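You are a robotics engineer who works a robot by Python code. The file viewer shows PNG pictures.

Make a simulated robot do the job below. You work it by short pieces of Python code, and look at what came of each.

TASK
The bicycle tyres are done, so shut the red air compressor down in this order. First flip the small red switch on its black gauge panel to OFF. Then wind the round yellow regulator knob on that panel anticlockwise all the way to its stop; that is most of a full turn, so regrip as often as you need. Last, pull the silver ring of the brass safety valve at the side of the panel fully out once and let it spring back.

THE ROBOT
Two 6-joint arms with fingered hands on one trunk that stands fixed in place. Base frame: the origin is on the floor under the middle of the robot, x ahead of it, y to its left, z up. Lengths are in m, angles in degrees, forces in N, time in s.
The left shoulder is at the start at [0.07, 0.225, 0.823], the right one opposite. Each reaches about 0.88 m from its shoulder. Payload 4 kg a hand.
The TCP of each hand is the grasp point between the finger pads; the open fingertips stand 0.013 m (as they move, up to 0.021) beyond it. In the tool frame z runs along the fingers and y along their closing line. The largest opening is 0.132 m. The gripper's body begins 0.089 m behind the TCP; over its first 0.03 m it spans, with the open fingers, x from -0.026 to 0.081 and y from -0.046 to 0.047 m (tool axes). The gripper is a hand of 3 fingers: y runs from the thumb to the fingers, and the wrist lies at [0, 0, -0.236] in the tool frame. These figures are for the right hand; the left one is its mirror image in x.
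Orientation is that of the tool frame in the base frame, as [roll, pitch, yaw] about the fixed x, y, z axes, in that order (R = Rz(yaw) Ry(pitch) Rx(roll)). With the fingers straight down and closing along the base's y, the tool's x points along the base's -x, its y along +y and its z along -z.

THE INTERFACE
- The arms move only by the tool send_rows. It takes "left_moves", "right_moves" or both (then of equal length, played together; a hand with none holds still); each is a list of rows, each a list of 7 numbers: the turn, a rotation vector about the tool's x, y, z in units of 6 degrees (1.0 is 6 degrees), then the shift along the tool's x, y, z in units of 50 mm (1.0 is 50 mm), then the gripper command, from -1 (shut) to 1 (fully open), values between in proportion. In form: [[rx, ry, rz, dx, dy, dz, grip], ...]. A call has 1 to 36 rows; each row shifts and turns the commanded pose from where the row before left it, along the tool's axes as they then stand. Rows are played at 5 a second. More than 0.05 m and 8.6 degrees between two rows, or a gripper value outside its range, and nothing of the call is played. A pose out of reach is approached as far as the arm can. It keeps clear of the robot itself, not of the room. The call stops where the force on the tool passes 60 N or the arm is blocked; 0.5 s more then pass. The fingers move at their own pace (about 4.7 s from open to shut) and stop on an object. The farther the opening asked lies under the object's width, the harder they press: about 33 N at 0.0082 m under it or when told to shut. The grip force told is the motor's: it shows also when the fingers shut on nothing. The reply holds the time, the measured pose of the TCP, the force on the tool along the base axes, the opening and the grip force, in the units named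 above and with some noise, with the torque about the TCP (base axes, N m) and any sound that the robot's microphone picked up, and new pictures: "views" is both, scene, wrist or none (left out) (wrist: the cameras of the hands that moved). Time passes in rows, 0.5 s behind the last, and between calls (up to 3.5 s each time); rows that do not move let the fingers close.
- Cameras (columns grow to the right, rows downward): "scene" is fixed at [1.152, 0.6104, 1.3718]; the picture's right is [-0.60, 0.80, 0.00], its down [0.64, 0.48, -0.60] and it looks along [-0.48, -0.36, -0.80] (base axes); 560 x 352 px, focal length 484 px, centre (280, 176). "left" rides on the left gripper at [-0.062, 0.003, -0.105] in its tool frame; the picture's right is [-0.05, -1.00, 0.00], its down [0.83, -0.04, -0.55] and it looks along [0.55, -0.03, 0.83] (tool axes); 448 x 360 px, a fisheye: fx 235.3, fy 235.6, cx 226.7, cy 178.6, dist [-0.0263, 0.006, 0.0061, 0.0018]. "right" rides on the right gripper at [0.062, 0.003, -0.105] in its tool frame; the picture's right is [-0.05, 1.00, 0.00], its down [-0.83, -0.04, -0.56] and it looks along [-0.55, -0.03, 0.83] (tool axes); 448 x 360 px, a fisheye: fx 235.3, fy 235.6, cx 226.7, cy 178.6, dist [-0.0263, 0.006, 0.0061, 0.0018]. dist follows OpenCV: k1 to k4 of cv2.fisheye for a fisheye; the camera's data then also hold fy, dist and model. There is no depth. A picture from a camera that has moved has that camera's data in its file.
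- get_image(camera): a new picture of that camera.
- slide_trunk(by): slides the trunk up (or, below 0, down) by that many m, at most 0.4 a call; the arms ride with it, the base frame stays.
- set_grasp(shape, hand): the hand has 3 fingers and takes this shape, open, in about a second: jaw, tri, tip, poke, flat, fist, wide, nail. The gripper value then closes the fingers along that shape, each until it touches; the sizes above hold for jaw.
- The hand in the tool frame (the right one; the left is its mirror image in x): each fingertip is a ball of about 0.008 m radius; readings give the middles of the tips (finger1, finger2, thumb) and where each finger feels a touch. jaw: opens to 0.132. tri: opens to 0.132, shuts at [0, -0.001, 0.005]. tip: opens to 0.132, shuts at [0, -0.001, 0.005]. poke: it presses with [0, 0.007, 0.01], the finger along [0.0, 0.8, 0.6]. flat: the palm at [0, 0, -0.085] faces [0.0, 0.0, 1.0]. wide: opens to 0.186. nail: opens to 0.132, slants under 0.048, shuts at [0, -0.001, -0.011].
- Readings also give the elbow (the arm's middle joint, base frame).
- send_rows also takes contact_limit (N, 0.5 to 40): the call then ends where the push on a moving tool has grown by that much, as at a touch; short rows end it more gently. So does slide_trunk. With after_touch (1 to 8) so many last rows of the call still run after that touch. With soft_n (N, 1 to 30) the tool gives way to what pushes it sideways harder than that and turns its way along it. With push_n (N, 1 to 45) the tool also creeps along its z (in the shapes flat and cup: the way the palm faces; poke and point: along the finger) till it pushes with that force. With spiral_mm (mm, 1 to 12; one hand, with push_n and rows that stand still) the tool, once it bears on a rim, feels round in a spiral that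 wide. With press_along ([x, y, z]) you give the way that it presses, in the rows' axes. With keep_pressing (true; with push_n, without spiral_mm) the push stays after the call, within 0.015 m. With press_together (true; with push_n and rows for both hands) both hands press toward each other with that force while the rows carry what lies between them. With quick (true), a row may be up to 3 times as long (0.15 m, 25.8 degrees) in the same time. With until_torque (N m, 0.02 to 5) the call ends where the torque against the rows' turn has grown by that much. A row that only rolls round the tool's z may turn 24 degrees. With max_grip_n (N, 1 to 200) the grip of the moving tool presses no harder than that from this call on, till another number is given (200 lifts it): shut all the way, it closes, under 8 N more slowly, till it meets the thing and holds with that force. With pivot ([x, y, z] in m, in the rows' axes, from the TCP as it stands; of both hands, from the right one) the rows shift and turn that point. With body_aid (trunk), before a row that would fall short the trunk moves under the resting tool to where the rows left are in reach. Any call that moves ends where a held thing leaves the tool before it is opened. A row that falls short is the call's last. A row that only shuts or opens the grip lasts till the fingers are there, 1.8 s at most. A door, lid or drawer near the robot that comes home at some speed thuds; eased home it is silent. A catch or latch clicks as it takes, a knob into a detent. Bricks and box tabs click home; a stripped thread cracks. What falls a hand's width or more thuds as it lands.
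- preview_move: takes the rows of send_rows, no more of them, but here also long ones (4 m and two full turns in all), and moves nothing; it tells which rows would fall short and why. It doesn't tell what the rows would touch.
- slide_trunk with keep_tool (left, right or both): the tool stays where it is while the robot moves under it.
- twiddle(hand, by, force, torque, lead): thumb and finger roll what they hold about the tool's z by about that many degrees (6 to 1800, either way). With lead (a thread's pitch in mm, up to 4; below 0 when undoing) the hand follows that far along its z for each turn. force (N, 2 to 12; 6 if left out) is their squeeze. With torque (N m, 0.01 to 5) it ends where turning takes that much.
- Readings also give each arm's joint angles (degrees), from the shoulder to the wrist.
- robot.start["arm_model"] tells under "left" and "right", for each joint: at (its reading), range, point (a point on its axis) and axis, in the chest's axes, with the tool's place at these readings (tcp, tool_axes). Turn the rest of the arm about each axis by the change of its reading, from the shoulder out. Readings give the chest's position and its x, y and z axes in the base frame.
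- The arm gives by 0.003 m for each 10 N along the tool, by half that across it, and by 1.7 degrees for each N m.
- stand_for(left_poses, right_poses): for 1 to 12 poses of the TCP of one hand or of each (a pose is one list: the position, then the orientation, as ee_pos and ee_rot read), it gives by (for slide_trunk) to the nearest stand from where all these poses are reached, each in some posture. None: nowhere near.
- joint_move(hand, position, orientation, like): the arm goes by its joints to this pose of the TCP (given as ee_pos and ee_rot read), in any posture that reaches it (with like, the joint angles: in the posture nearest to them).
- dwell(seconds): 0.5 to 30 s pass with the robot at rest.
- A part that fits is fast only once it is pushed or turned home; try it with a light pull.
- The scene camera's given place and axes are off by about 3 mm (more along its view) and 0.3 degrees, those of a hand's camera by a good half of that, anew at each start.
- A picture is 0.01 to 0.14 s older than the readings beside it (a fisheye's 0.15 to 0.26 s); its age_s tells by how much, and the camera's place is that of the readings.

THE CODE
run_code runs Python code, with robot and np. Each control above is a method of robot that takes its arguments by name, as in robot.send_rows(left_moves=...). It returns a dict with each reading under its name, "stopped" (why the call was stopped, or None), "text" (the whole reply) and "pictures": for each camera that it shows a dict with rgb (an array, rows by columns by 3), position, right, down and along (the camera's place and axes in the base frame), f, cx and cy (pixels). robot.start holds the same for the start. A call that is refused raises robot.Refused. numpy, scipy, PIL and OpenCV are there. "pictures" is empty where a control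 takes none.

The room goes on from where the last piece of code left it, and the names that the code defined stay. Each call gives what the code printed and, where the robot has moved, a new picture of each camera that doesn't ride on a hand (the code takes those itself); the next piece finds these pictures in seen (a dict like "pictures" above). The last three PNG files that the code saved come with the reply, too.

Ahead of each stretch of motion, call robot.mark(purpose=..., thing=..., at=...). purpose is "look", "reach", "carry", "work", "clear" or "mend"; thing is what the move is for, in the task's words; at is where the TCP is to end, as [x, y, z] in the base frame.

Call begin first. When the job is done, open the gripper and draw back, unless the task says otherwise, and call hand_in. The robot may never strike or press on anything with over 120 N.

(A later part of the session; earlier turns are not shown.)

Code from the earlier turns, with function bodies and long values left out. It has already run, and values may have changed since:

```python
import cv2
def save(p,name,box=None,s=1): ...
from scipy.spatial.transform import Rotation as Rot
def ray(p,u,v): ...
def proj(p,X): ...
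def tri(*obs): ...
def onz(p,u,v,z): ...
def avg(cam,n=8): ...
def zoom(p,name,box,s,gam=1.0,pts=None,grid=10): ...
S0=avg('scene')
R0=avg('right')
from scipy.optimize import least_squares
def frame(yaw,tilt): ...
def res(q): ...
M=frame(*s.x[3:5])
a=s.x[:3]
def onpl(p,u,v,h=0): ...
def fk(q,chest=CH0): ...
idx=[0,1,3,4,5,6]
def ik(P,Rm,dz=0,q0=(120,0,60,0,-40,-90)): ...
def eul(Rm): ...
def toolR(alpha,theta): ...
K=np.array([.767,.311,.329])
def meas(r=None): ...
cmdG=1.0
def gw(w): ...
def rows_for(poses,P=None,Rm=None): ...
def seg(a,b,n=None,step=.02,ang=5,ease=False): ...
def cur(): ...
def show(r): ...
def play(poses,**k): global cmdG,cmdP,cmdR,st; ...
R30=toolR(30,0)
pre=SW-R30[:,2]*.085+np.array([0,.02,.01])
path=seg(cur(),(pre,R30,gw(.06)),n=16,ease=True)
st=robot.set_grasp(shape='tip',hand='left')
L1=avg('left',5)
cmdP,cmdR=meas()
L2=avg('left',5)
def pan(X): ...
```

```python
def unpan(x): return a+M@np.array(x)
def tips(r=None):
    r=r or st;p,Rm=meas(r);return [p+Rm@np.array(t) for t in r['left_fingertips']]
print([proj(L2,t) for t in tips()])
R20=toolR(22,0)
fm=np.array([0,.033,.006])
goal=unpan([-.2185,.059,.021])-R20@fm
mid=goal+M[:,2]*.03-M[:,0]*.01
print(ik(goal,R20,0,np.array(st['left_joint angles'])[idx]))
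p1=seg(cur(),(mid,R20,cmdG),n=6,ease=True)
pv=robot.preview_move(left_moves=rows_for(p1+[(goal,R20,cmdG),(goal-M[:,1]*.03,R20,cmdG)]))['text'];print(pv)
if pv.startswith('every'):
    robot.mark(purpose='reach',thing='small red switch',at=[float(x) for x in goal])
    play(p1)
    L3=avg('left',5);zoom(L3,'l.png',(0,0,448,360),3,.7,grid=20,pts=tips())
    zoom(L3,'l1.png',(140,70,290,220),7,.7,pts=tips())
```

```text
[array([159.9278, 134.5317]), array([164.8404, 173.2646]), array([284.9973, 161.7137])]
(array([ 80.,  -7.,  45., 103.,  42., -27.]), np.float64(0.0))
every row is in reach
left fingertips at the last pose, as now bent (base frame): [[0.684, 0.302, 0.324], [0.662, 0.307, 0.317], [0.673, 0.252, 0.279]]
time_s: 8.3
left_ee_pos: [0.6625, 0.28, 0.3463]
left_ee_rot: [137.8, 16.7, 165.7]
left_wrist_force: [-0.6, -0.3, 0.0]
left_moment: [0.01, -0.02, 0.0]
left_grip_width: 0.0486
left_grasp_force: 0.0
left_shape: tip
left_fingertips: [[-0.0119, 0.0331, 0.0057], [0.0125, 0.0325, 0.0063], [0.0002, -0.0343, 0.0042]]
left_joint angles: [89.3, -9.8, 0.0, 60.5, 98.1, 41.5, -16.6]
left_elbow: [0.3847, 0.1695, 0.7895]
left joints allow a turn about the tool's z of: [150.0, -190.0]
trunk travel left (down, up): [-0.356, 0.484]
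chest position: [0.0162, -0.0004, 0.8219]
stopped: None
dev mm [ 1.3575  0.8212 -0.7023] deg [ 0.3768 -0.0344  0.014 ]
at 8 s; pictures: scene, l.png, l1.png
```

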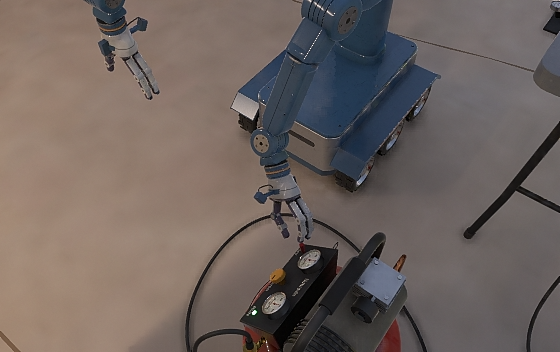

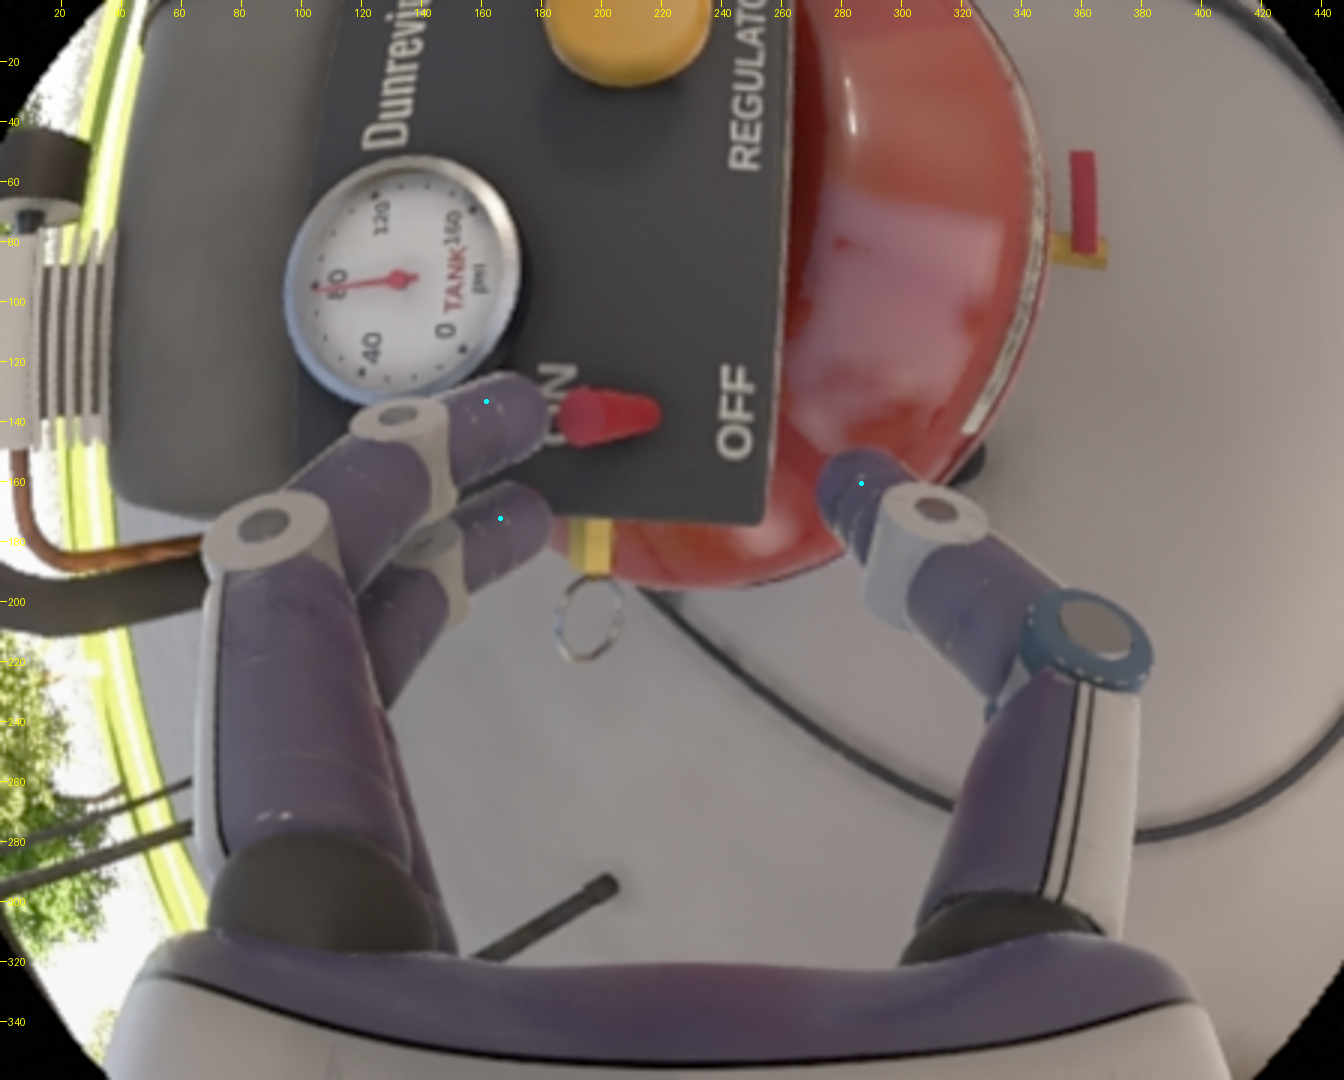

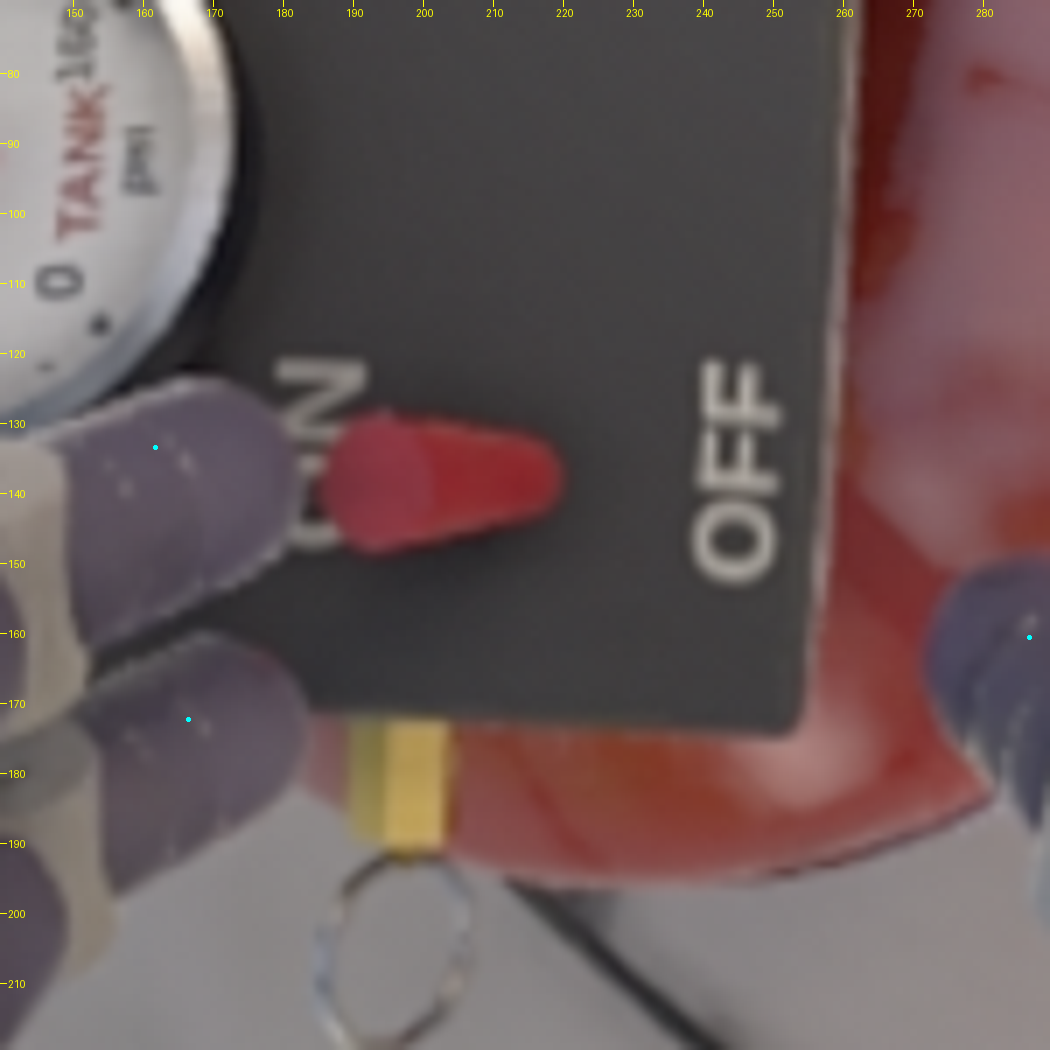

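```python
cams=dict(S0=S0,R0=R0,L1=L1,L2=L2,L3=L3)
OBS=dict(swtop=dict(L1=(299.7,45.8),L2=(249.3,106),S0=(301,244),L3=(193.2,138.5)),
 corner=dict(L1=(319.5,84.3),L2=(288,143.7),L3=(253.7,175)),
 gauge=dict(L1=(247.7,14),L2=(196,73.3),S0=(309,259.7),L3=(132.3,92.7)),
 ring=dict(L1=(263.3,121.3),L2=(233,182.5),L3=(195.7,205.3)),
 ringend=dict(L1=(263,133.5),L2=(232,195),L3=(195,218.8)),
 ringin=dict(L1=(263,109),L2=(233.7,169.9),L3=(196.3,192)),
 Ooff=dict(L1=(314.3,65),L2=(281.2,121.8),L3=(244.2,147)),
 Oon=dict(L1=(277.7,56),L2=(234.6,115.8)),
 lamp=dict(S0=(254,312),R0=(438.3,179.3)),A=dict(S0=(239.3,320.5),R0=(424.8,183)),
 drain=dict(L1=(350.5,27),L2=(358,61.5),L3=(360,50),R0=(381.3,127)),
 knobline=dict(L2=(255,8.5),S0=(274.5,274.6)))
def adj(p,d):
    B=np.array([p['right'],p['down'],p['along']]).T;q=dict(p)
    q['position']=p['position']+B@d[:3];B=B@Rot.from_rotvec(d[3:]).as_matrix()
    q['right'],q['down'],q['along']=B.T;return q
def bundle():
    names=list(cams);pn=list(OBS)
    X0=np.concatenate([tri(*[(cams[c],*uv) for c,uv in OBS[n].items()])[0] for n in pn])
    nc=len(names)
    def cs(x):
        return {c:adj(cams[c],x[6*i:6*i+6]+(x[6*nc:6*nc+6] if c[0]=='L' else 0)) for i,c in enumerate(names)}
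    def r(x):
        C=cs(x);X=x[6*nc+6:].reshape(-1,3);o=[]
        for n,P in zip(pn,X):
            for c,uv in OBS[n].items(): o+=list((proj(C[c],P)-uv)/.5)
        for i,c in enumerate(names+['M']):
            sp,sr={'S':(.003,.3),'R':(.002,.25),'L':(.0006,.12),'M':(.0018,.18)}[c[0]]
            o+=list(x[6*i:6*i+3]/sp)+list(np.degrees(x[6*i+3:6*i+6])/sr)
        return np.array(o)
    s=least_squares(r,np.r_[np.zeros(6*nc+6),X0],x_scale=.002,loss='soft_l1',f_scale=2)
    print('cost',s.cost)
    for i,c in enumerate(names+['M']): print(c,(s.x[6*i:6*i+3]*1000).round(1),np.degrees(s.x[6*i+3:6*i+6]).round(2))
    PT=dict(zip(pn,s.x[6*nc+6:].reshape(-1,3)));C=cs(s.x)
    for n in pn: print(n,PT[n],pan(PT[n]),[round(float(np.linalg.norm(proj(C[c],PT[n])-uv)),1) for c,uv in OBS[n].items()])
    return PT,C,s.x[6*nc:6*nc+6]
PT,C,MO=bundle()
print([pan(t) for t in tips()])
S3=avg('scene');zoom(S3,'s.png',(265,205,345,290),11,.7,pts=tips())
```

```text
cost 15.65017246276972
S0 [ 0.1  0.6 -0.1] [-0.11  0.02  0.01]
R0 [ 0.1  0.4 -0.1] [-0.05  0.03  0.06]
L1 [ 0.3 -0.6  0. ] [ 0.15 -0.02  0.03]
L2 [-1.3  1.7 -0.1] [-0.21 -0.04 -0.05]
L3 [ 0.6 -0.4 -0. ] [0.   0.04 0.01]
M [-0.1  0.2 -0.7] [-0.06 -0.05 -0.01]
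swtop [0.6725 0.3107 0.3388] [-0.2192  0.045   0.0302] [0.4, 0.5, 0.0, 0.2]
corner [0.6455 0.2977 0.2865] [-0.2463  0.0017 -0.0019] [0.2, 0.4, 0.4]
gauge [0.7043 0.3555 0.3593] [-0.1873  0.0925  0.0175] [0.4, 0.5, 0.1, 0.3]
ring [0.6011 0.3678 0.2793] [-0.2904  0.0512 -0.0523] [0.6, 0.1, 0.3]
ringend [0.5863 0.3677 0.2801] [-0.3052  0.0517 -0.0517] [0.9, 0.3, 0.4]
ringin [0.6157 0.368  0.2791] [-0.2758  0.0511 -0.0526] [0.2, 0.1, 0.3]
Ooff [0.6666 0.3026 0.2941] [-0.2252  0.0103  0.0009] [0.0, 0.3, 0.2]
Oon [0.669  0.3376 0.3221] [-0.2226  0.0551  0.0001] [0.1, 0.1]
lamp [0.8653 0.3195 0.3124] [-0.0264  0.0342  0.0048] [0.1, 0.1]
A [0.8938 0.2984 0.2866] [ 0.002   0.0014 -0.0015] [0.1, 0.1]
drain [0.8203 0.2446 0.084 ] [-0.0718 -0.1691 -0.1233] [0.2, 0.5, 0.2, 0.1]
knobline [0.7738 0.3076 0.3367] [-0.118   0.0409  0.0308] [0.1, 0.1]
[array([-0.2162,  0.0593,  0.0549]), array([-0.2386,  0.0587,  0.0452]), array([-0.228 , -0.0081,  0.0513])]
at 8 s; pictures: s.png
```

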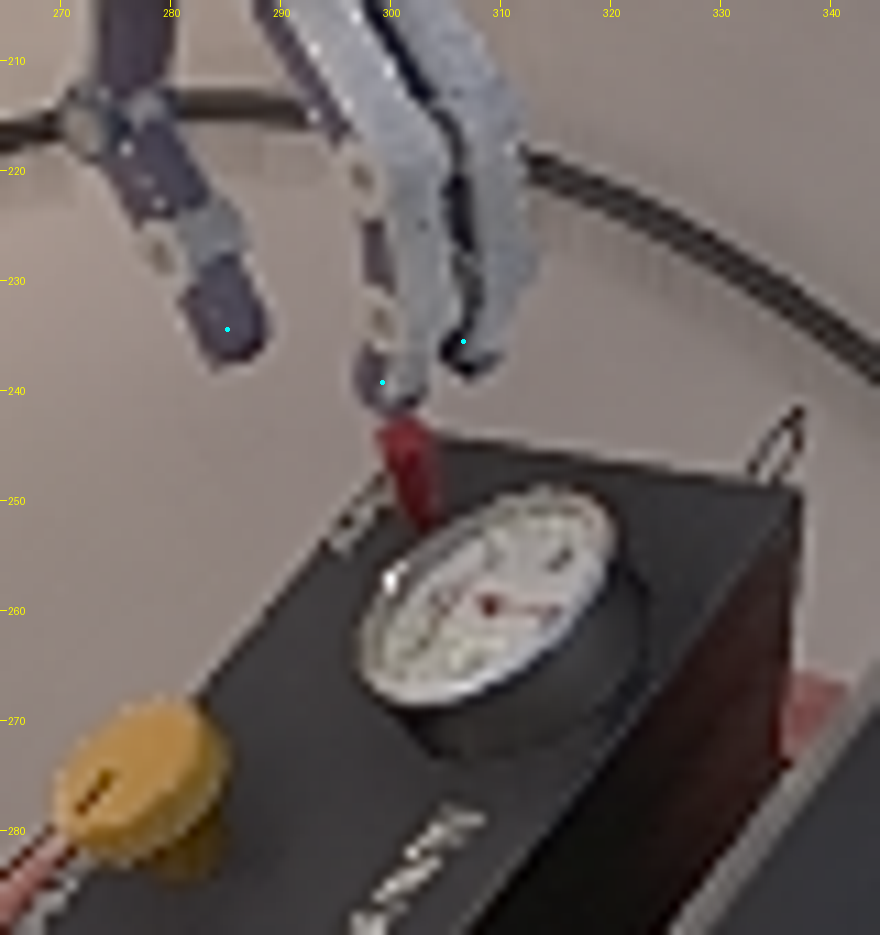

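```python
goal=unpan([-.2200,.060,.024])-R20@fm
play(seg(cur(),(goal,R20,cmdG),n=5,ease=True),contact_limit=6)
print([pan(t) for t in tips()])
L4=avg('left',3);zoom(L4,'l.png',(120,70,300,240),6,.7)
if not st['stopped']:
    end=goal-M[:,1]*.027
    robot.mark(purpose='work',thing='small red switch',at=[float(x) for x in end])
    play(seg(cur(),(end,R20,cmdG),n=7),contact_limit=14)
    print([pan(t) for t in tips()])
    L5=avg('left',3);zoom(L5,'l1.png',(100,70,280,240),6,.7)
    zoom(avg('scene'),'s.png',(235,205,345,335),8,.7)
```

```text
time_s: 9.9
left_ee_pos: [0.6689, 0.2968, 0.3257]
left_ee_rot: [137.9, 16.7, 165.8]
left_wrist_force: [0.8, 0.2, -0.1]
left_moment: [-0.02, 0.01, -0.04]
left_grip_width: 0.0486
left_grasp_force: 0.1
left_shape: tip
left_fingertips: [[-0.0119, 0.0331, 0.0057], [0.0125, 0.0325, 0.0063], [0.0002, -0.0343, 0.0042]]
left_joint angles: [84.4, -7.4, 0.0, 53.6, 98.2, 41.1, -19.9]
left_elbow: [0.3843, 0.1816, 0.7624]
left joints allow a turn about the tool's z of: [140.0, -190.0]
trunk travel left (down, up): [-0.356, 0.484]
chest position: [0.0162, -0.0003, 0.8219]
stopped: None
dev mm [-0.6607 -0.4222 -1.1573] deg [ 0.284  -0.0105  0.0852]
[array([-0.2098,  0.0591,  0.0283]), array([-0.2322,  0.0585,  0.0186]), array([-0.2215, -0.0083,  0.0248])]
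time_s: 11.8
left_ee_pos: [0.6704, 0.2779, 0.3088]
left_ee_rot: [137.8, 16.5, 165.9]
left_wrist_force: [0.0, 1.4, 2.1]
left_moment: [0.13, 0.02, 0.03]
left_grip_width: 0.0503
left_grasp_force: 0.2
left_shape: tip
left_fingertips: [[-0.0124, 0.0331, 0.0049], [0.0122, 0.0355, 0.0047], [0.0002, -0.0343, 0.0042]]
left_touch: [[-0.0057, 0.0288, 0.0044], [0.0071, 0.0347, 0.0138], -]
left_joint angles: [79.7, -9.2, 0.0, 46.6, 101.6, 43.3, -23.1]
left_elbow: [0.3792, 0.1747, 0.7363]
left joints allow a turn about the tool's z of: [140.0, -200.0]
trunk travel left (down, up): [-0.356, 0.484]
chest position: [0.0159, -0.0004, 0.8219]
heard: click
stopped: None
dev mm [ 0.7449  1.4609 -0.8221] deg [0.426  0.1602 0.2134]
[array([-0.2082,  0.0337,  0.0283]), array([-0.2311,  0.0362,  0.0194]), array([-0.2201, -0.0337,  0.0238])]
at 12 s; pictures: scene, l.png, l1.png, s.png
```

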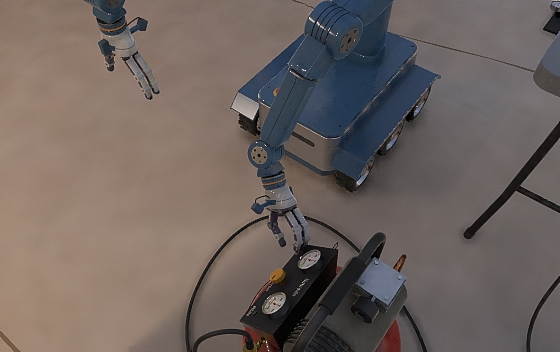

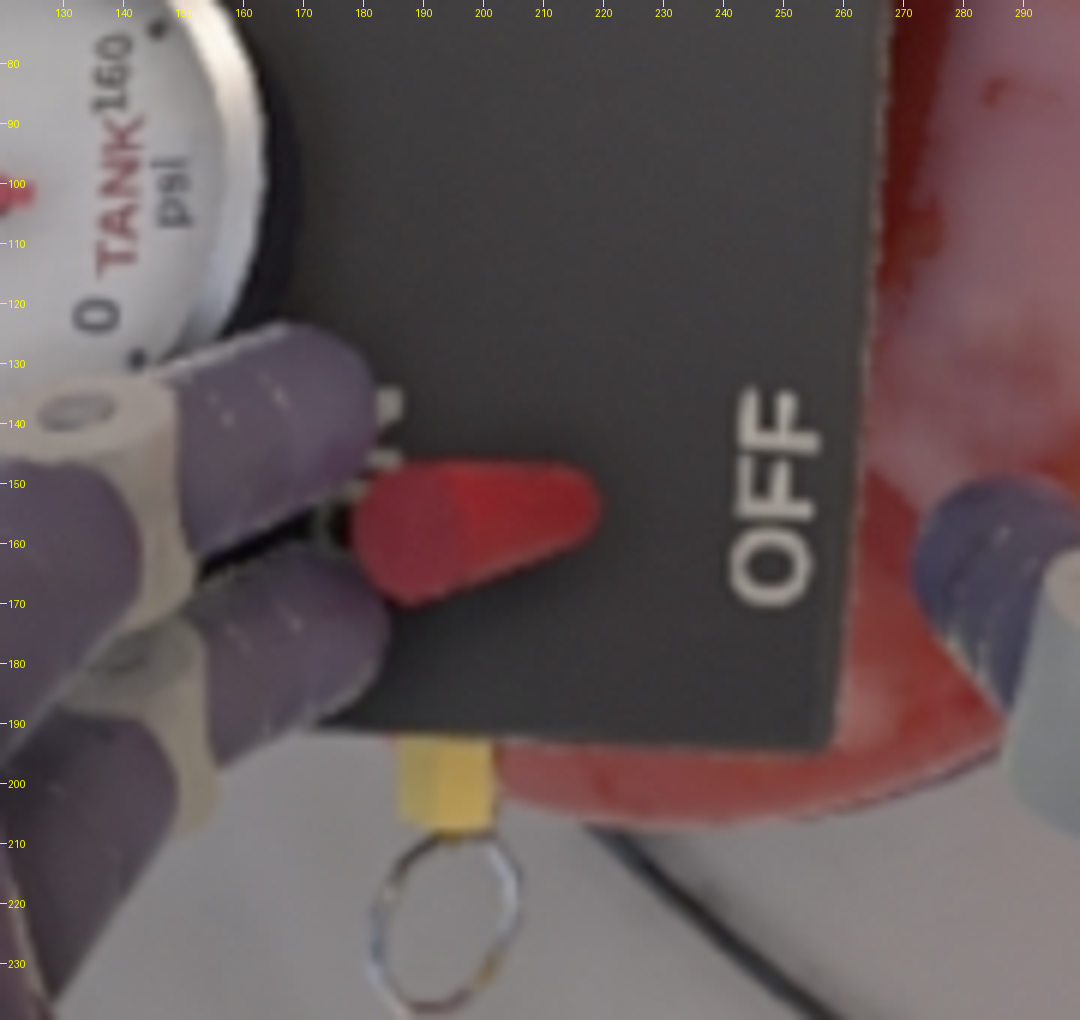

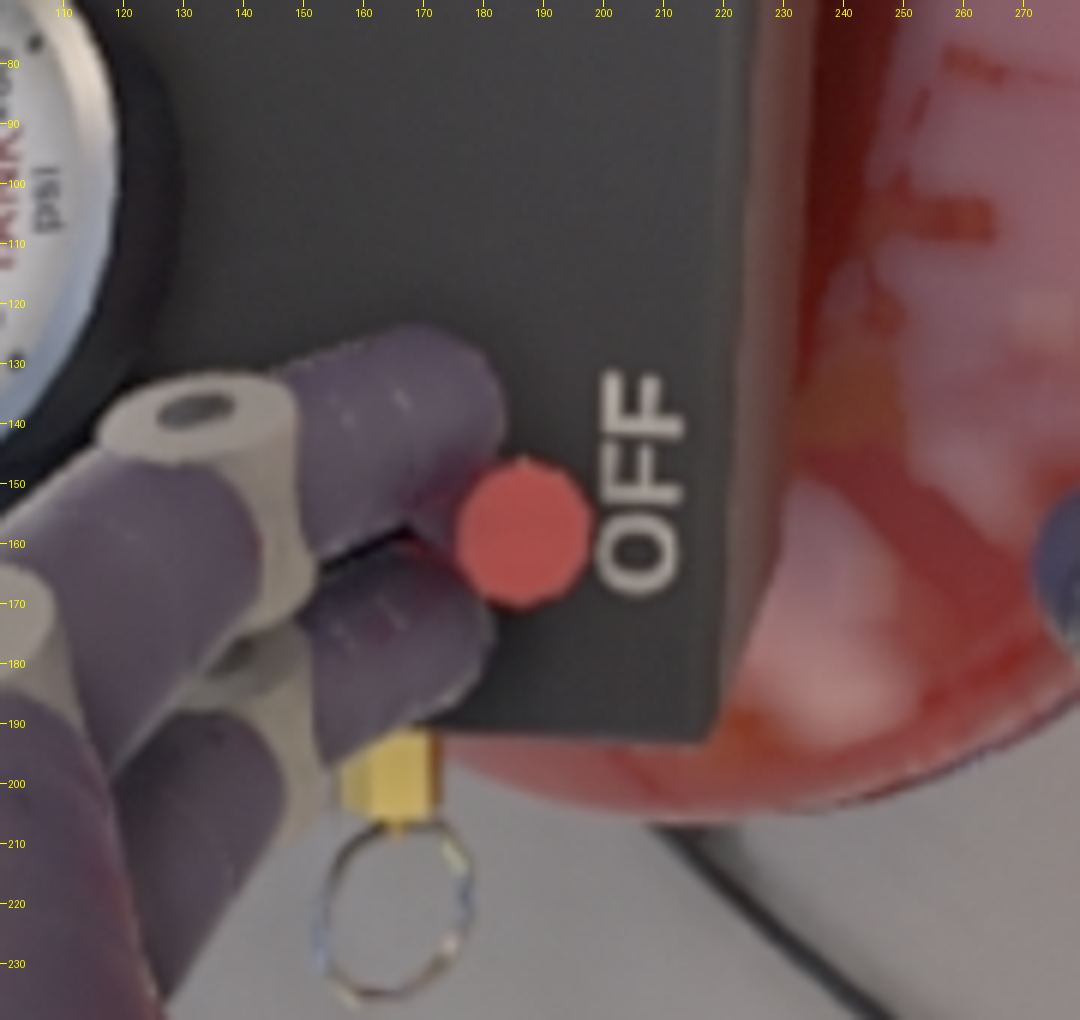

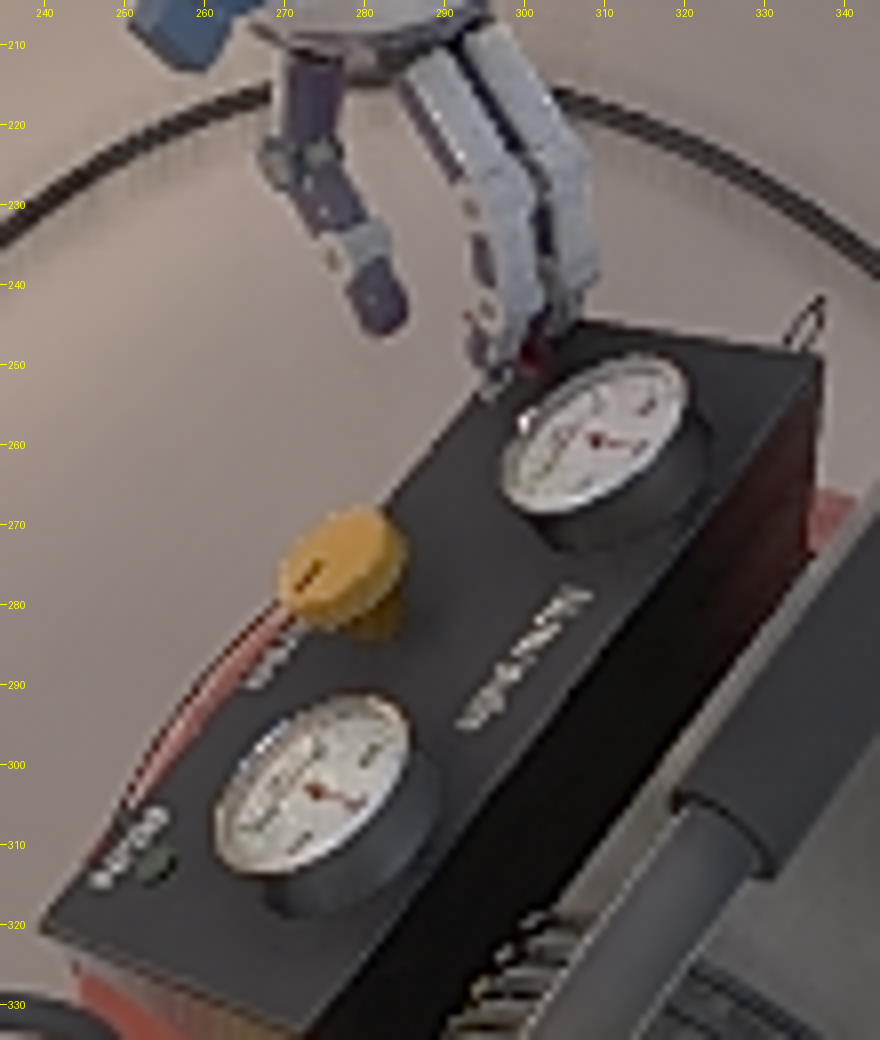

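```python
w1=(cmdP+M[:,1]*.010+M[:,2]*.010,R20,cmdG)
w2=(unpan([-.205,.041,.062]),toolR(25,-5),gw(.054))
w3=(unpan([-.175,.045,.075]),toolR(28,-15),gw(.056))
pth=seg(cur(),w1,n=2)+seg(w1,w2,n=3)+seg(w2,w3,n=3)
pv=robot.preview_move(left_moves=rows_for(pth))['text'];print(pv)
print(fk(st['left_joint angles'])[0],st['left_ee_pos'])
for dz in (0,-.15,-.33): print(ik(w3[0],w3[1],dz,np.array(st['left_joint angles'])[idx]))
if pv.startswith('every'):
    robot.mark(purpose='reach',thing='round yellow regulator knob',at=[float(x) for x in w3[0]])
    play(pth)
    L6=avg('left',5);zoom(L6,'l.png',(0,0,448,360),3,.7,grid=20)
    st=robot.slide_trunk(by=-.33,keep_tool='left');show(st)
    L7=avg('left',5);zoom(L7,'l1.png',(0,0,448,360),3,.7,grid=20)
```

```text
every row is in reach
left fingertips at the last pose, as now bent (base frame): [[0.737, 0.302, 0.391], [0.718, 0.316, 0.388], [0.71, 0.259, 0.348]]
[0.664  0.2764 0.3207] [0.6704, 0.2779, 0.3088]
(array([ 88.,  -6.,  50., 107.,  33., -47.]), np.float64(0.0))
(array([112.,  -7.,  70., 115.,  32., -54.]), np.float64(0.0))
(array([132.,  -7.,  72., 137.,  41., -80.]), np.float64(0.0))
time_s: 13.9
left_ee_pos: [0.7162, 0.282, 0.3728]
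left_ee_rot: [140.7, 12.2, 151.2]
left_wrist_force: [-1.0, 0.1, -0.3]
left_moment: [0.01, -0.02, 0.0]
left_grip_width: 0.0548
left_grasp_force: 0.1
left_shape: tip
left_fingertips: [[-0.0107, 0.0348, 0.0048], [0.0118, 0.0361, 0.0051], [-0.0002, -0.0357, 0.0044]]
left_joint angles: [91.9, -6.1, 0.0, 56.3, 101.1, 32.2, -39.2]
left_elbow: [0.393, 0.1898, 0.8023]
left joints allow a turn about the tool's z of: [120.0, -210.0]
trunk travel left (down, up): [-0.356, 0.484]
chest position: [0.0162, -0.0004, 0.8219]
stopped: None
dev mm [-0.6766 -0.2881 -0.5226] deg [0.2418 0.1464 0.1165]
time_s: 19.6
left_ee_pos: [0.7159, 0.282, 0.3731]
left_ee_rot: [140.5, 12.5, 150.7]
left_wrist_force: [0.4, 0.5, -0.2]
left_moment: [0.01, 0.02, 0.01]
left_grip_width: 0.0553
left_grasp_force: 0.1
left_shape: tip
left_fingertips: [[-0.0123, 0.0359, 0.0043], [0.0118, 0.0361, 0.0051], [-0.0002, -0.0357, 0.0044]]
left_joint angles: [136.1, -7.6, 0.0, 77.8, 135.3, 39.0, -77.1]
left_elbow: [0.3124, 0.1851, 0.7035]
trunk travel left (down, up): [-0.026, 0.814]
chest position: [0.0091, 0.0005, 0.4949]
stopped: None
at 20 s; pictures: scene, l.png, l1.png
```

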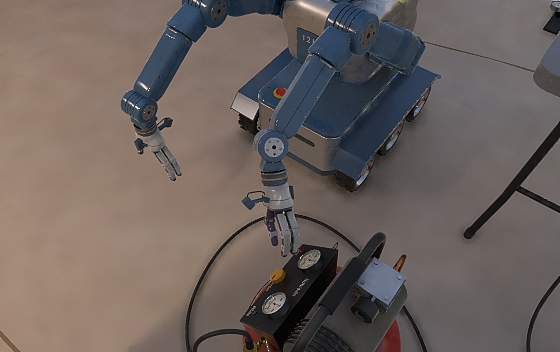

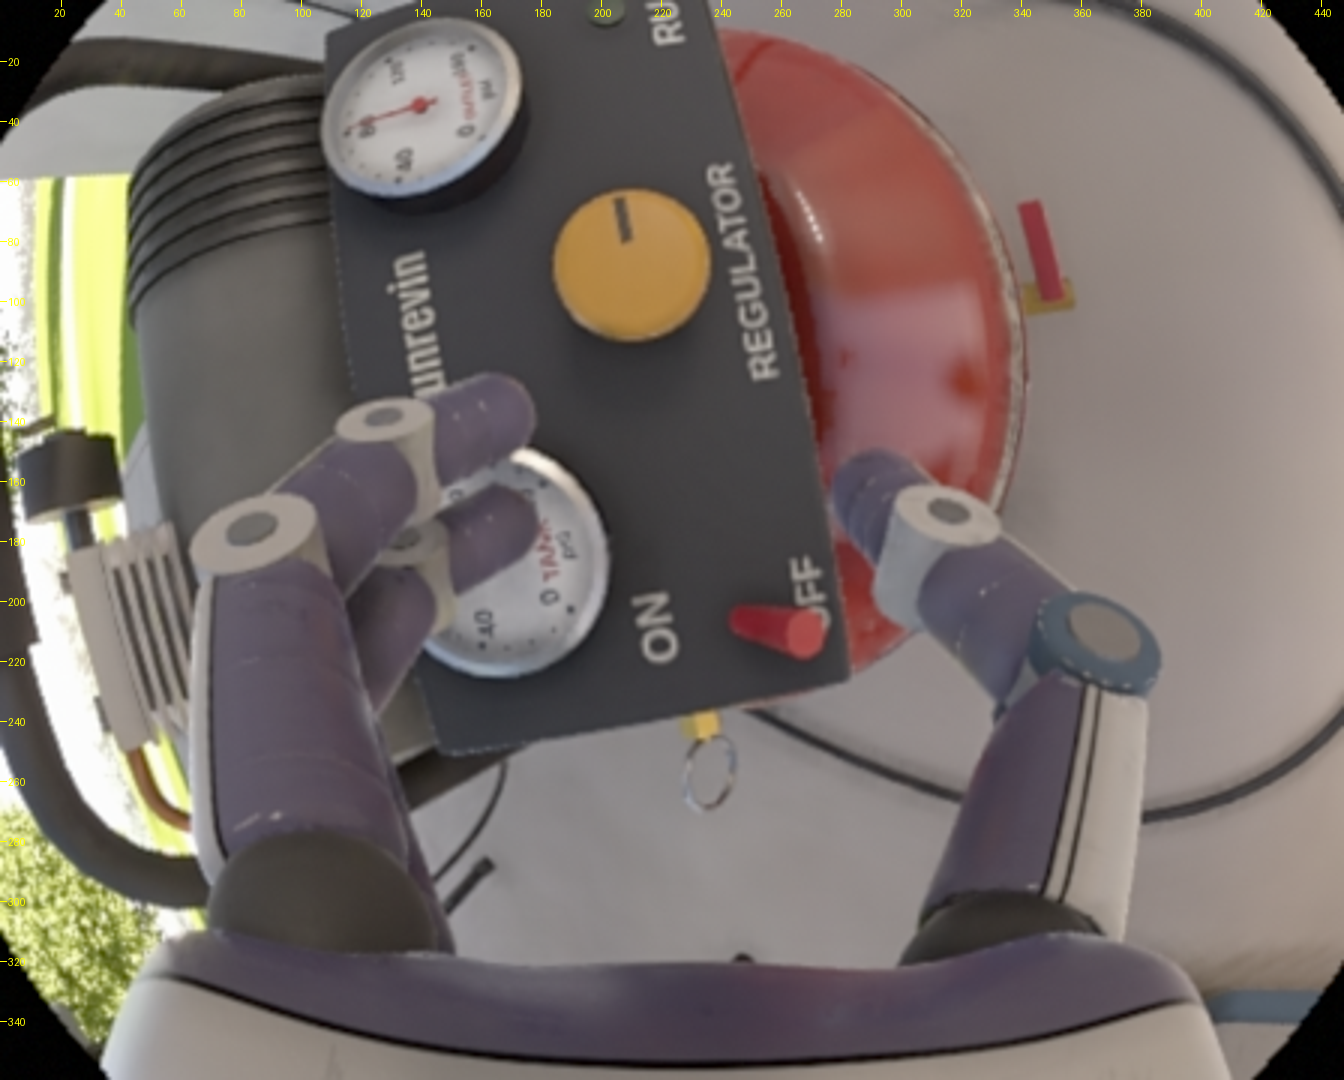

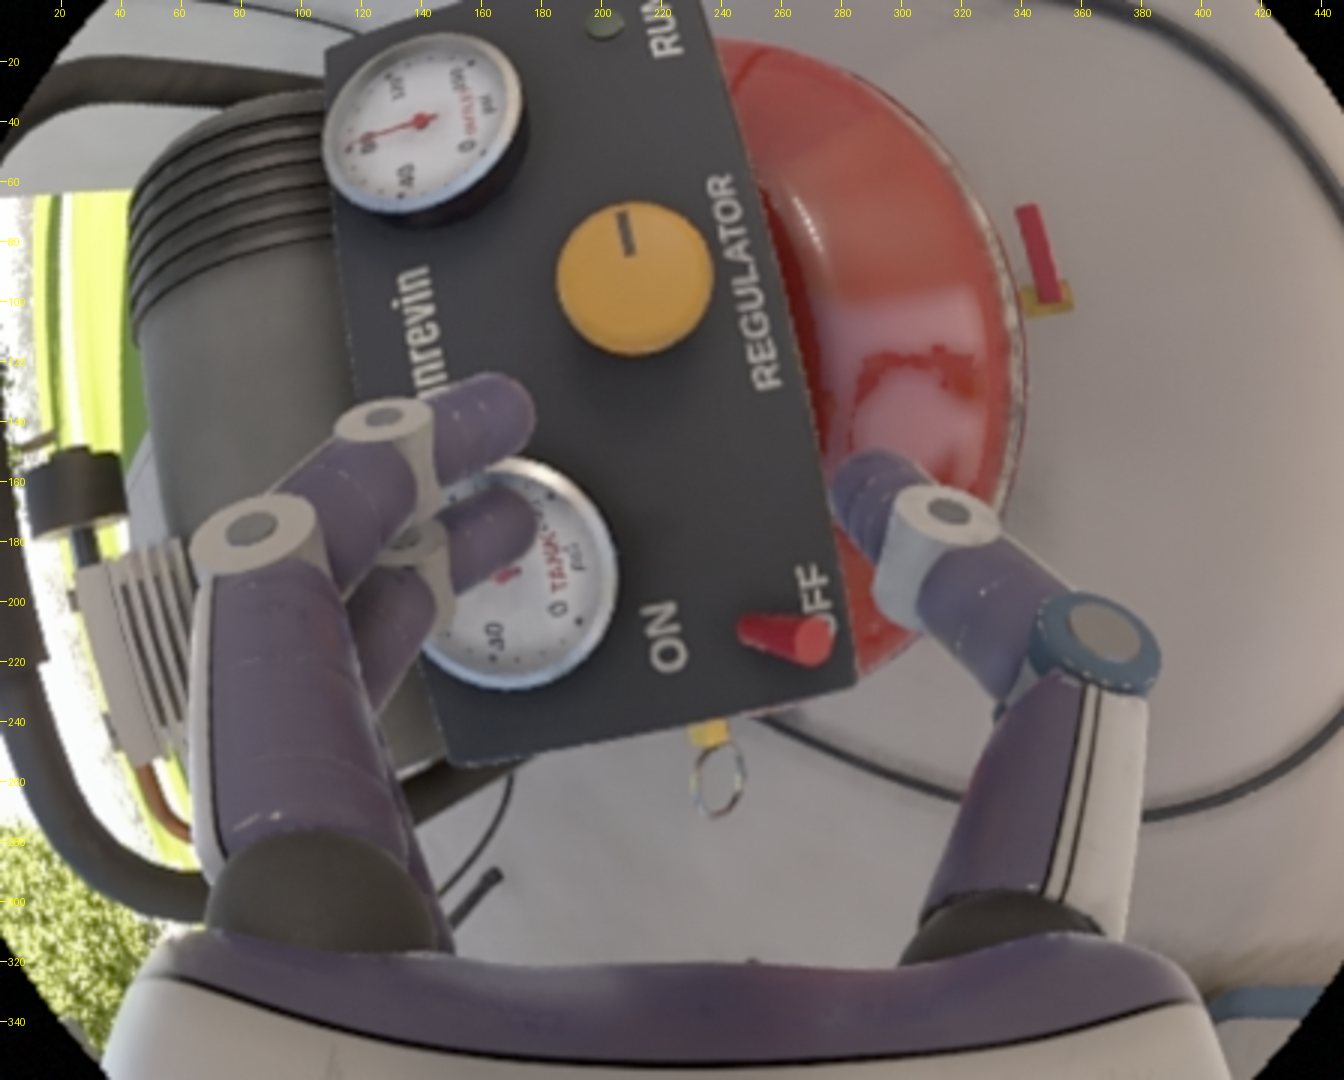

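```python
cams.update(L6=L6,L7=L7,L4=L4)
OBS['corner'].update(L6=(282.5,226),L7=(285.3,227.7),L4=(258,194.5))
OBS['ring'].update(L6=(235.7,257),L7=(238.7,259),L4=(193.8,223))
OBS['swtop'].update(L4=(187.8,158.3))
OBS['Ooff'].update(L4=(247.7,164.8))
OBS['Oon'].update(L6=(219,214.3),L7=(222,217.3))
OBS['lamp'].update(L6=(200.7,2.7),L7=(200.3,7.3))
OBS['drain'].update(L6=(342.3,66.7),L7=(341.3,67.7))
OBS['knobline'].update(L6=(207.7,80),L7=(208.7,84.3))
OBS['gauge'].update(L7=(169,190))
OBS['gauge2']=dict(S0=(274,303.3),L6=(139.3,34.3),L7=(139.7,39.7))
OBS['C']=dict(S0=(337.3,249),L6=(146.7,251),L7=(150,255.7),L1=(202.5,70.5))
OBS['D']=dict(S0=(272.5,334),L6=(107.7,10.7),L7=(107.5,16))
import inspect
def bundle():
    names=list(cams);pn=list(OBS)
    X0=np.concatenate([tri(*[(cams[c],*uv) for c,uv in OBS[n].items()])[0] for n in pn])
    nc=len(names)
    def cs(x):
        return {c:adj(cams[c],x[6*i:6*i+6]+(x[6*nc:6*nc+6] if c[0]=='L' else 0)) for i,c in enumerate(names)}
    def r(x):
        C=cs(x);X=x[6*nc+6:].reshape(-1,3);o=[]
        for n,P in zip(pn,X):
            for c,uv in OBS[n].items(): o+=list((proj(C[c],P)-uv)/.5)
        for i,c in enumerate(names+['M']):
            sp,sr={'S':(.003,.3),'R':(.002,.25),'L':(.0015,.25),'M':(.0018,.18)}[c[0]]
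            o+=list(x[6*i:6*i+3]/sp)+list(np.degrees(x[6*i+3:6*i+6])/sr)
        return np.array(o)
    s=least_squares(r,np.r_[np.zeros(6*nc+6),X0],x_scale=.002,loss='soft_l1',f_scale=2,max_nfev=15)
    print('cost',s.cost)
    for i,c in enumerate(names+['M']): print(c,(s.x[6*i:6*i+3]*1000).round(1),np.degrees(s.x[6*i+3:6*i+6]).round(2))
    PT=dict(zip(pn,s.x[6*nc+6:].reshape(-1,3)));C=cs(s.x)
    for n in pn: print(n,PT[n],pan(PT[n]),[round(float(np.linalg.norm(proj(C[c],PT[n])-uv)),1) for c,uv in OBS[n].items()])
    return PT,C,s.x[6*nc:6*nc+6]
PT,C,MO=bundle()
def knobcone(p,guess):
    im=np.clip(p['rgb'],0,255).astype(np.uint8);im=cv2.resize(im,None,fx=4,fy=4,interpolation=cv2.INTER_CUBIC)
    h=cv2.cvtColor(im,cv2.COLOR_RGB2HSV);m=((h[...,0]>10)&(h[...,0]<30)&(im[...,0].astype(int)-im[...,2]>35)).astype(np.uint8)
    cs_,_=cv2.findContours(m,cv2.RETR_EXTERNAL,cv2.CHAIN_APPROX_NONE)
    g=proj(p,guess)*4;c=max(cs_,key=lambda c:cv2.pointPolygonTest(c,(float(g[0]),float(g[1])),True))
    uv=(c[::4,0,:]+.5)/4-.5;D=np.array([ray(p,*x)[1] for x in uv])
    s=least_squares(lambda x:(np.arccos(D@ray(p,x[0],x[1])[1])-x[2])*235,np.r_[uv.mean(0),.12],loss='cauchy',f_scale=.5)
    return s.x
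for c in ('L6','L7'):
    k=knobcone(C[c],K);X=onpl(C[c],k[0],k[1],.025);print(k,pan(X),2*np.sin(k[2])*np.linalg.norm(X-C[c]['position']),pan(onpl(cams[c],k[0],k[1],.025)))
K=unpan([-.1235,.041,.024])
for al in (22,26,30,34):
    ths=list(range(-20,-66,-5))+list(range(-60,66,5))
    ps=[(K-toolR(al,t)@np.array([0,0,.005]),toolR(al,t),cmdG) for t in ths]
    print(al,ths[0],robot.preview_move(left_moves=rows_for(ps[:10]))['text'].split('\nleft fingertips')[0])
    print(al,ths[22],robot.preview_move(left_moves=rows_for(ps[22:]))['text'].split('\nleft fingertips')[0])
zoom(S0,'s.png',(262,260,294,292),28,.7,pts=[unpan([-.1235+.0175*np.cos(t),.041+.0175*np.sin(t),h]) for t in np.arange(0,6.28,.2) for h in (.031,.017)])
```

```text
cost 24.274202485992706
S0 [-0.1  0.4 -1. ] [-0.1   0.08  0.11]
R0 [0.2 0.2 0.1] [-0.03  0.02  0.04]
L1 [ 1.  -1.5  1.6] [ 0.2  -0.14  0.12]
L2 [-2.5  1.8  0.3] [-0.22  0.11 -0.03]
L3 [-0.1 -0.2  0.7] [-0.03  0.04  0.11]
L6 [ 2.   0.6 -0. ] [-0.17  0.07 -0.55]
L7 [ 0.1 -0.1 -0.9] [ 0.05 -0.04 -0.01]
L4 [-0.6 -0.7 -2. ] [-0.07 -0.08  0.07]
M [ 0.1 -0.3 -0.1] [-0.13 -0.02 -0.06]
swtop [0.6722 0.3109 0.3391] [-0.2195  0.0454  0.0303] [0.4, 0.2, 0.1, 0.1, 0.2]
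corner [0.6456 0.2982 0.2873] [-0.2462  0.0026 -0.0015] [0.1, 0.3, 0.7, 0.4, 0.1, 0.4]
gauge [0.7038 0.3553 0.359 ] [-0.1878  0.0921  0.0173] [0.3, 0.5, 0.1, 0.4, 1.7]
ring [0.6015 0.3674 0.2802] [-0.29    0.0515 -0.0514] [0.4, 0.1, 0.3, 0.2, 0.2, 0.2]
ringend [0.5868 0.3672 0.2811] [-0.3047  0.0519 -0.0506] [0.6, 0.1, 0.4]
ringin [0.616  0.3675 0.2801] [-0.2755  0.0514 -0.0514] [0.4, 0.0, 0.3]
Ooff [0.6662 0.3027 0.2954] [-0.2256  0.0111  0.0018] [0.1, 0.2, 0.4, 0.3]
Oon [0.6689 0.3377 0.323 ] [-0.2227  0.0557  0.0008] [0.5, 0.2, 0.2, 0.3]
lamp [0.8647 0.3193 0.3117] [-0.027   0.0336  0.0044] [0.1, 0.1, 0.2, 0.2]
A [0.8934 0.2983 0.2862] [ 0.0016  0.0011 -0.0018] [0.1, 0.1]
drain [0.82   0.2452 0.083 ] [-0.072  -0.1693 -0.1245] [0.1, 0.5, 0.2, 0.1, 0.2, 0.2]
knobline [0.7735 0.3085 0.3374] [-0.1183  0.042   0.0307] [0.6, 0.1, 0.1, 0.4]
gauge2 [0.8362 0.3548 0.3592] [-0.0553  0.0914  0.0182] [0.2, 0.2, 0.1]
C [0.6455 0.3961 0.37  ] [-0.2458  0.1307 -0.0004] [0.6, 0.6, 0.5, 0.3]
D [0.8941 0.3953 0.3694] [0.0027 0.1289 0.0003] [0.2, 0.1, 0.0]
[210.303   87.4785   0.1093] [-0.1227  0.0413  0.025 ] 0.03867742108279433 [-0.1211  0.0425  0.025 ]
[211.228   92.0484   0.1089] [-0.1228  0.0417  0.025 ] 0.03876945039048438 [-0.1232  0.0417  0.025 ]
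22 -20 left hand would fall short: row 9, 10 (row 9: the arm is stretched; short by 0.003 m and 6.0 degrees; no clear posture reaches the last pose from here; it does with the tool turned by [12.0, -27.0, -8.0] degrees about the base axes; with body_aid the robot looks for a place from which the rows are in reach)
22 0 left hand would fall short: row 11, 12, 13, 14 (row 11: the arm is stretched; short by 0.001 m and 4.0 degrees; no clear posture reaches the last pose from here; it does with the tool turned by [-12.0, -12.0, -25.0] degrees about the base axes; with body_aid the robot looks for a place from which the rows are in reach)
26 -20 left hand would fall short: row 10 (row 10: joint 4 at its end (1 is at the shoulder); short by 0.002 m and 6.0 degrees; no clear posture reaches the last pose from here; it does with the tool turned by [12.0, -27.0, -6.0] degrees about the base axes; with body_aid the robot looks for a place from which the rows are in reach)
26 0 left hand would fall short: row 12, 13, 14 (row 12: the arm is stretched; short by 0.001 m and 4.0 degrees; no clear posture reaches the last pose from here; it does with the tool turned by [-11.0, -10.0, -26.0] degrees about the base axes; with body_aid the robot looks for a place from which the rows are in reach)
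30 -20 left hand would fall short: row 9, 10 (row 9: joint 4 at its end (1 is at the shoulder); short by 0.002 m and 3.0 degrees; no clear posture reaches the last pose from here; it does with the tool turned by [6.0, -14.0, -2.0] degrees about the base axes; with body_aid the robot looks for a place from which the rows are in reach)
30 0 left hand would fall short: row 13, 14 (row 13: the arm is stretched; short by 0.002 m and 5.0 degrees; no clear posture reaches the last pose from here; it does with the tool turned by [-11.0, -8.0, -27.0] degrees about the base axes; with body_aid the robot looks for a place from which the rows are in reach)
34 -20 left hand would fall short: row 8, 9, 10 (row 8: joint 4 at its end (1 is at the shoulder); short by 0.002 m and 3.0 degrees; the last pose is in reach with the trunk moved by 0.05 m; with body_aid the robot looks for a place from which the rows are in reach)
34 0 left hand would fall short: row 14 (row 14: the arm is stretched; short by 0.002 m and 7.0 degrees; no clear posture reaches the last pose from here; it does with the tool turned by [-10.0, -7.0, -27.0] degrees about the base axes; with body_aid the robot looks for a place from which the rows are in reach)
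at 20 s; pictures: scene, s.png
```

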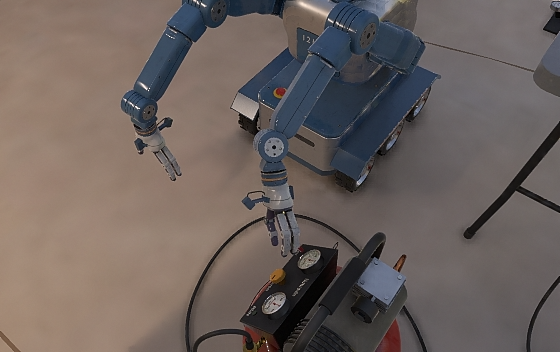

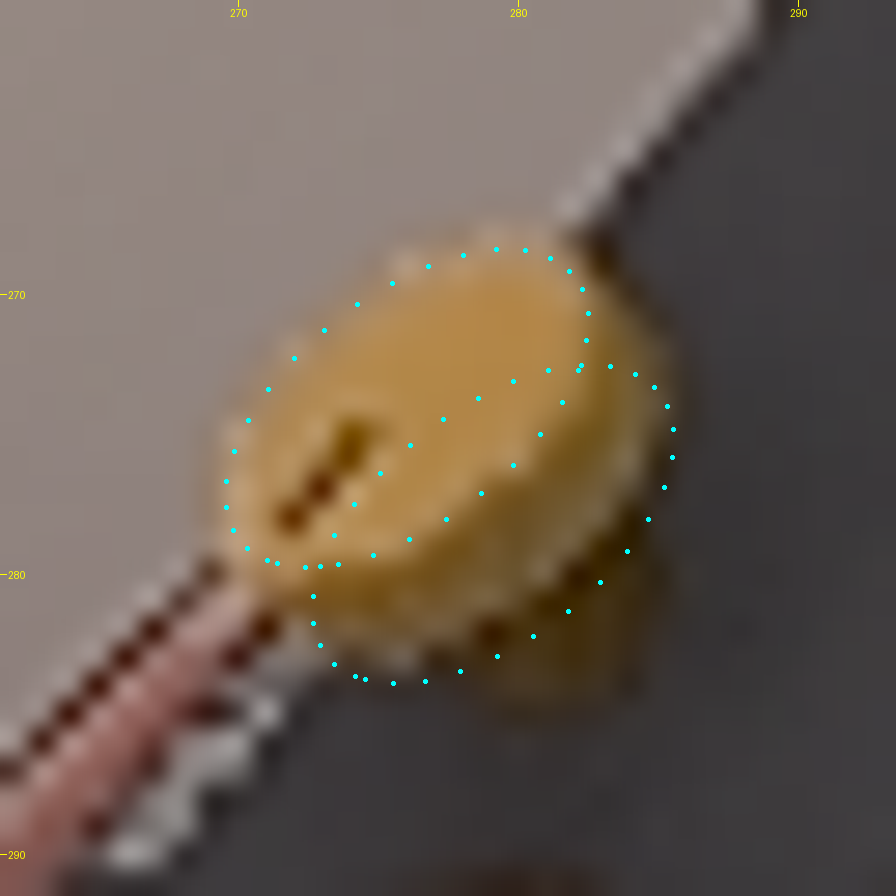

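```python
AL=23;T0=-52;T1=44
KP=np.array([-.1230,.0416,.0235]);KT=np.array([0,.0007,.005])
def kpose(th,g,h=0,off=np.zeros(3)):
    Rm=toolR(AL,th);return (unpan(KP+off+[0,0,h])-Rm@KT,Rm,g)
cmdP,cmdR=meas()
tg=kpose(T0+4,gw(.052),.026,np.array([-.003,.002,0]))
robot.mark(purpose='reach',thing='round yellow regulator knob',at=[float(x) for x in kpose(T0,0)[0]])
play(seg(cur(),tg,n=8,ease=True))
def knobmeas(n=4):
    p=avg('left',n);k=knobcone(p,unpan(KP));X=onpl(p,k[0],k[1],.025);o,d=ray(p,k[0],k[1]);X2=o+d*.01935/np.sin(k[2])
    print('knob',k,pan(X),'by size',pan(X2));return p,pan(X2)
L8,kk=knobmeas();zoom(L8,'l.png',(0,0,448,360),3,.7,grid=20,pts=tips())
```

```text
time_s: 21.7
left_ee_pos: [0.7632, 0.2969, 0.356]
left_ee_rot: [154.8, -8.0, 129.0]
left_wrist_force: [0.9, 0.2, 0.7]
left_moment: [-0.03, -0.02, 0.03]
left_grip_width: 0.052
left_grasp_force: 0.1
left_shape: tip
left_fingertips: [[-0.0116, 0.0346, 0.0055], [0.0124, 0.0338, 0.0053], [0.0001, -0.035, 0.0038]]
left_joint angles: [114.8, -1.4, 0.0, 34.2, 156.8, 66.2, -134.5]
left_elbow: [0.3739, 0.2144, 0.6062]
left joints allow a turn about the tool's z of: [30.0, -300.0]
trunk travel left (down, up): [-0.026, 0.814]
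chest position: [0.0091, 0.0005, 0.4949]
stopped: None
dev mm [-0.7896  1.3787 -0.9709] deg [-0.0637  0.3806  0.3457]
knob [218.5562 151.0171   0.1285] [-0.123   0.0411  0.025 ] by size [-0.1231  0.0412  0.022 ]
at 22 s; pictures: scene, l.png
```

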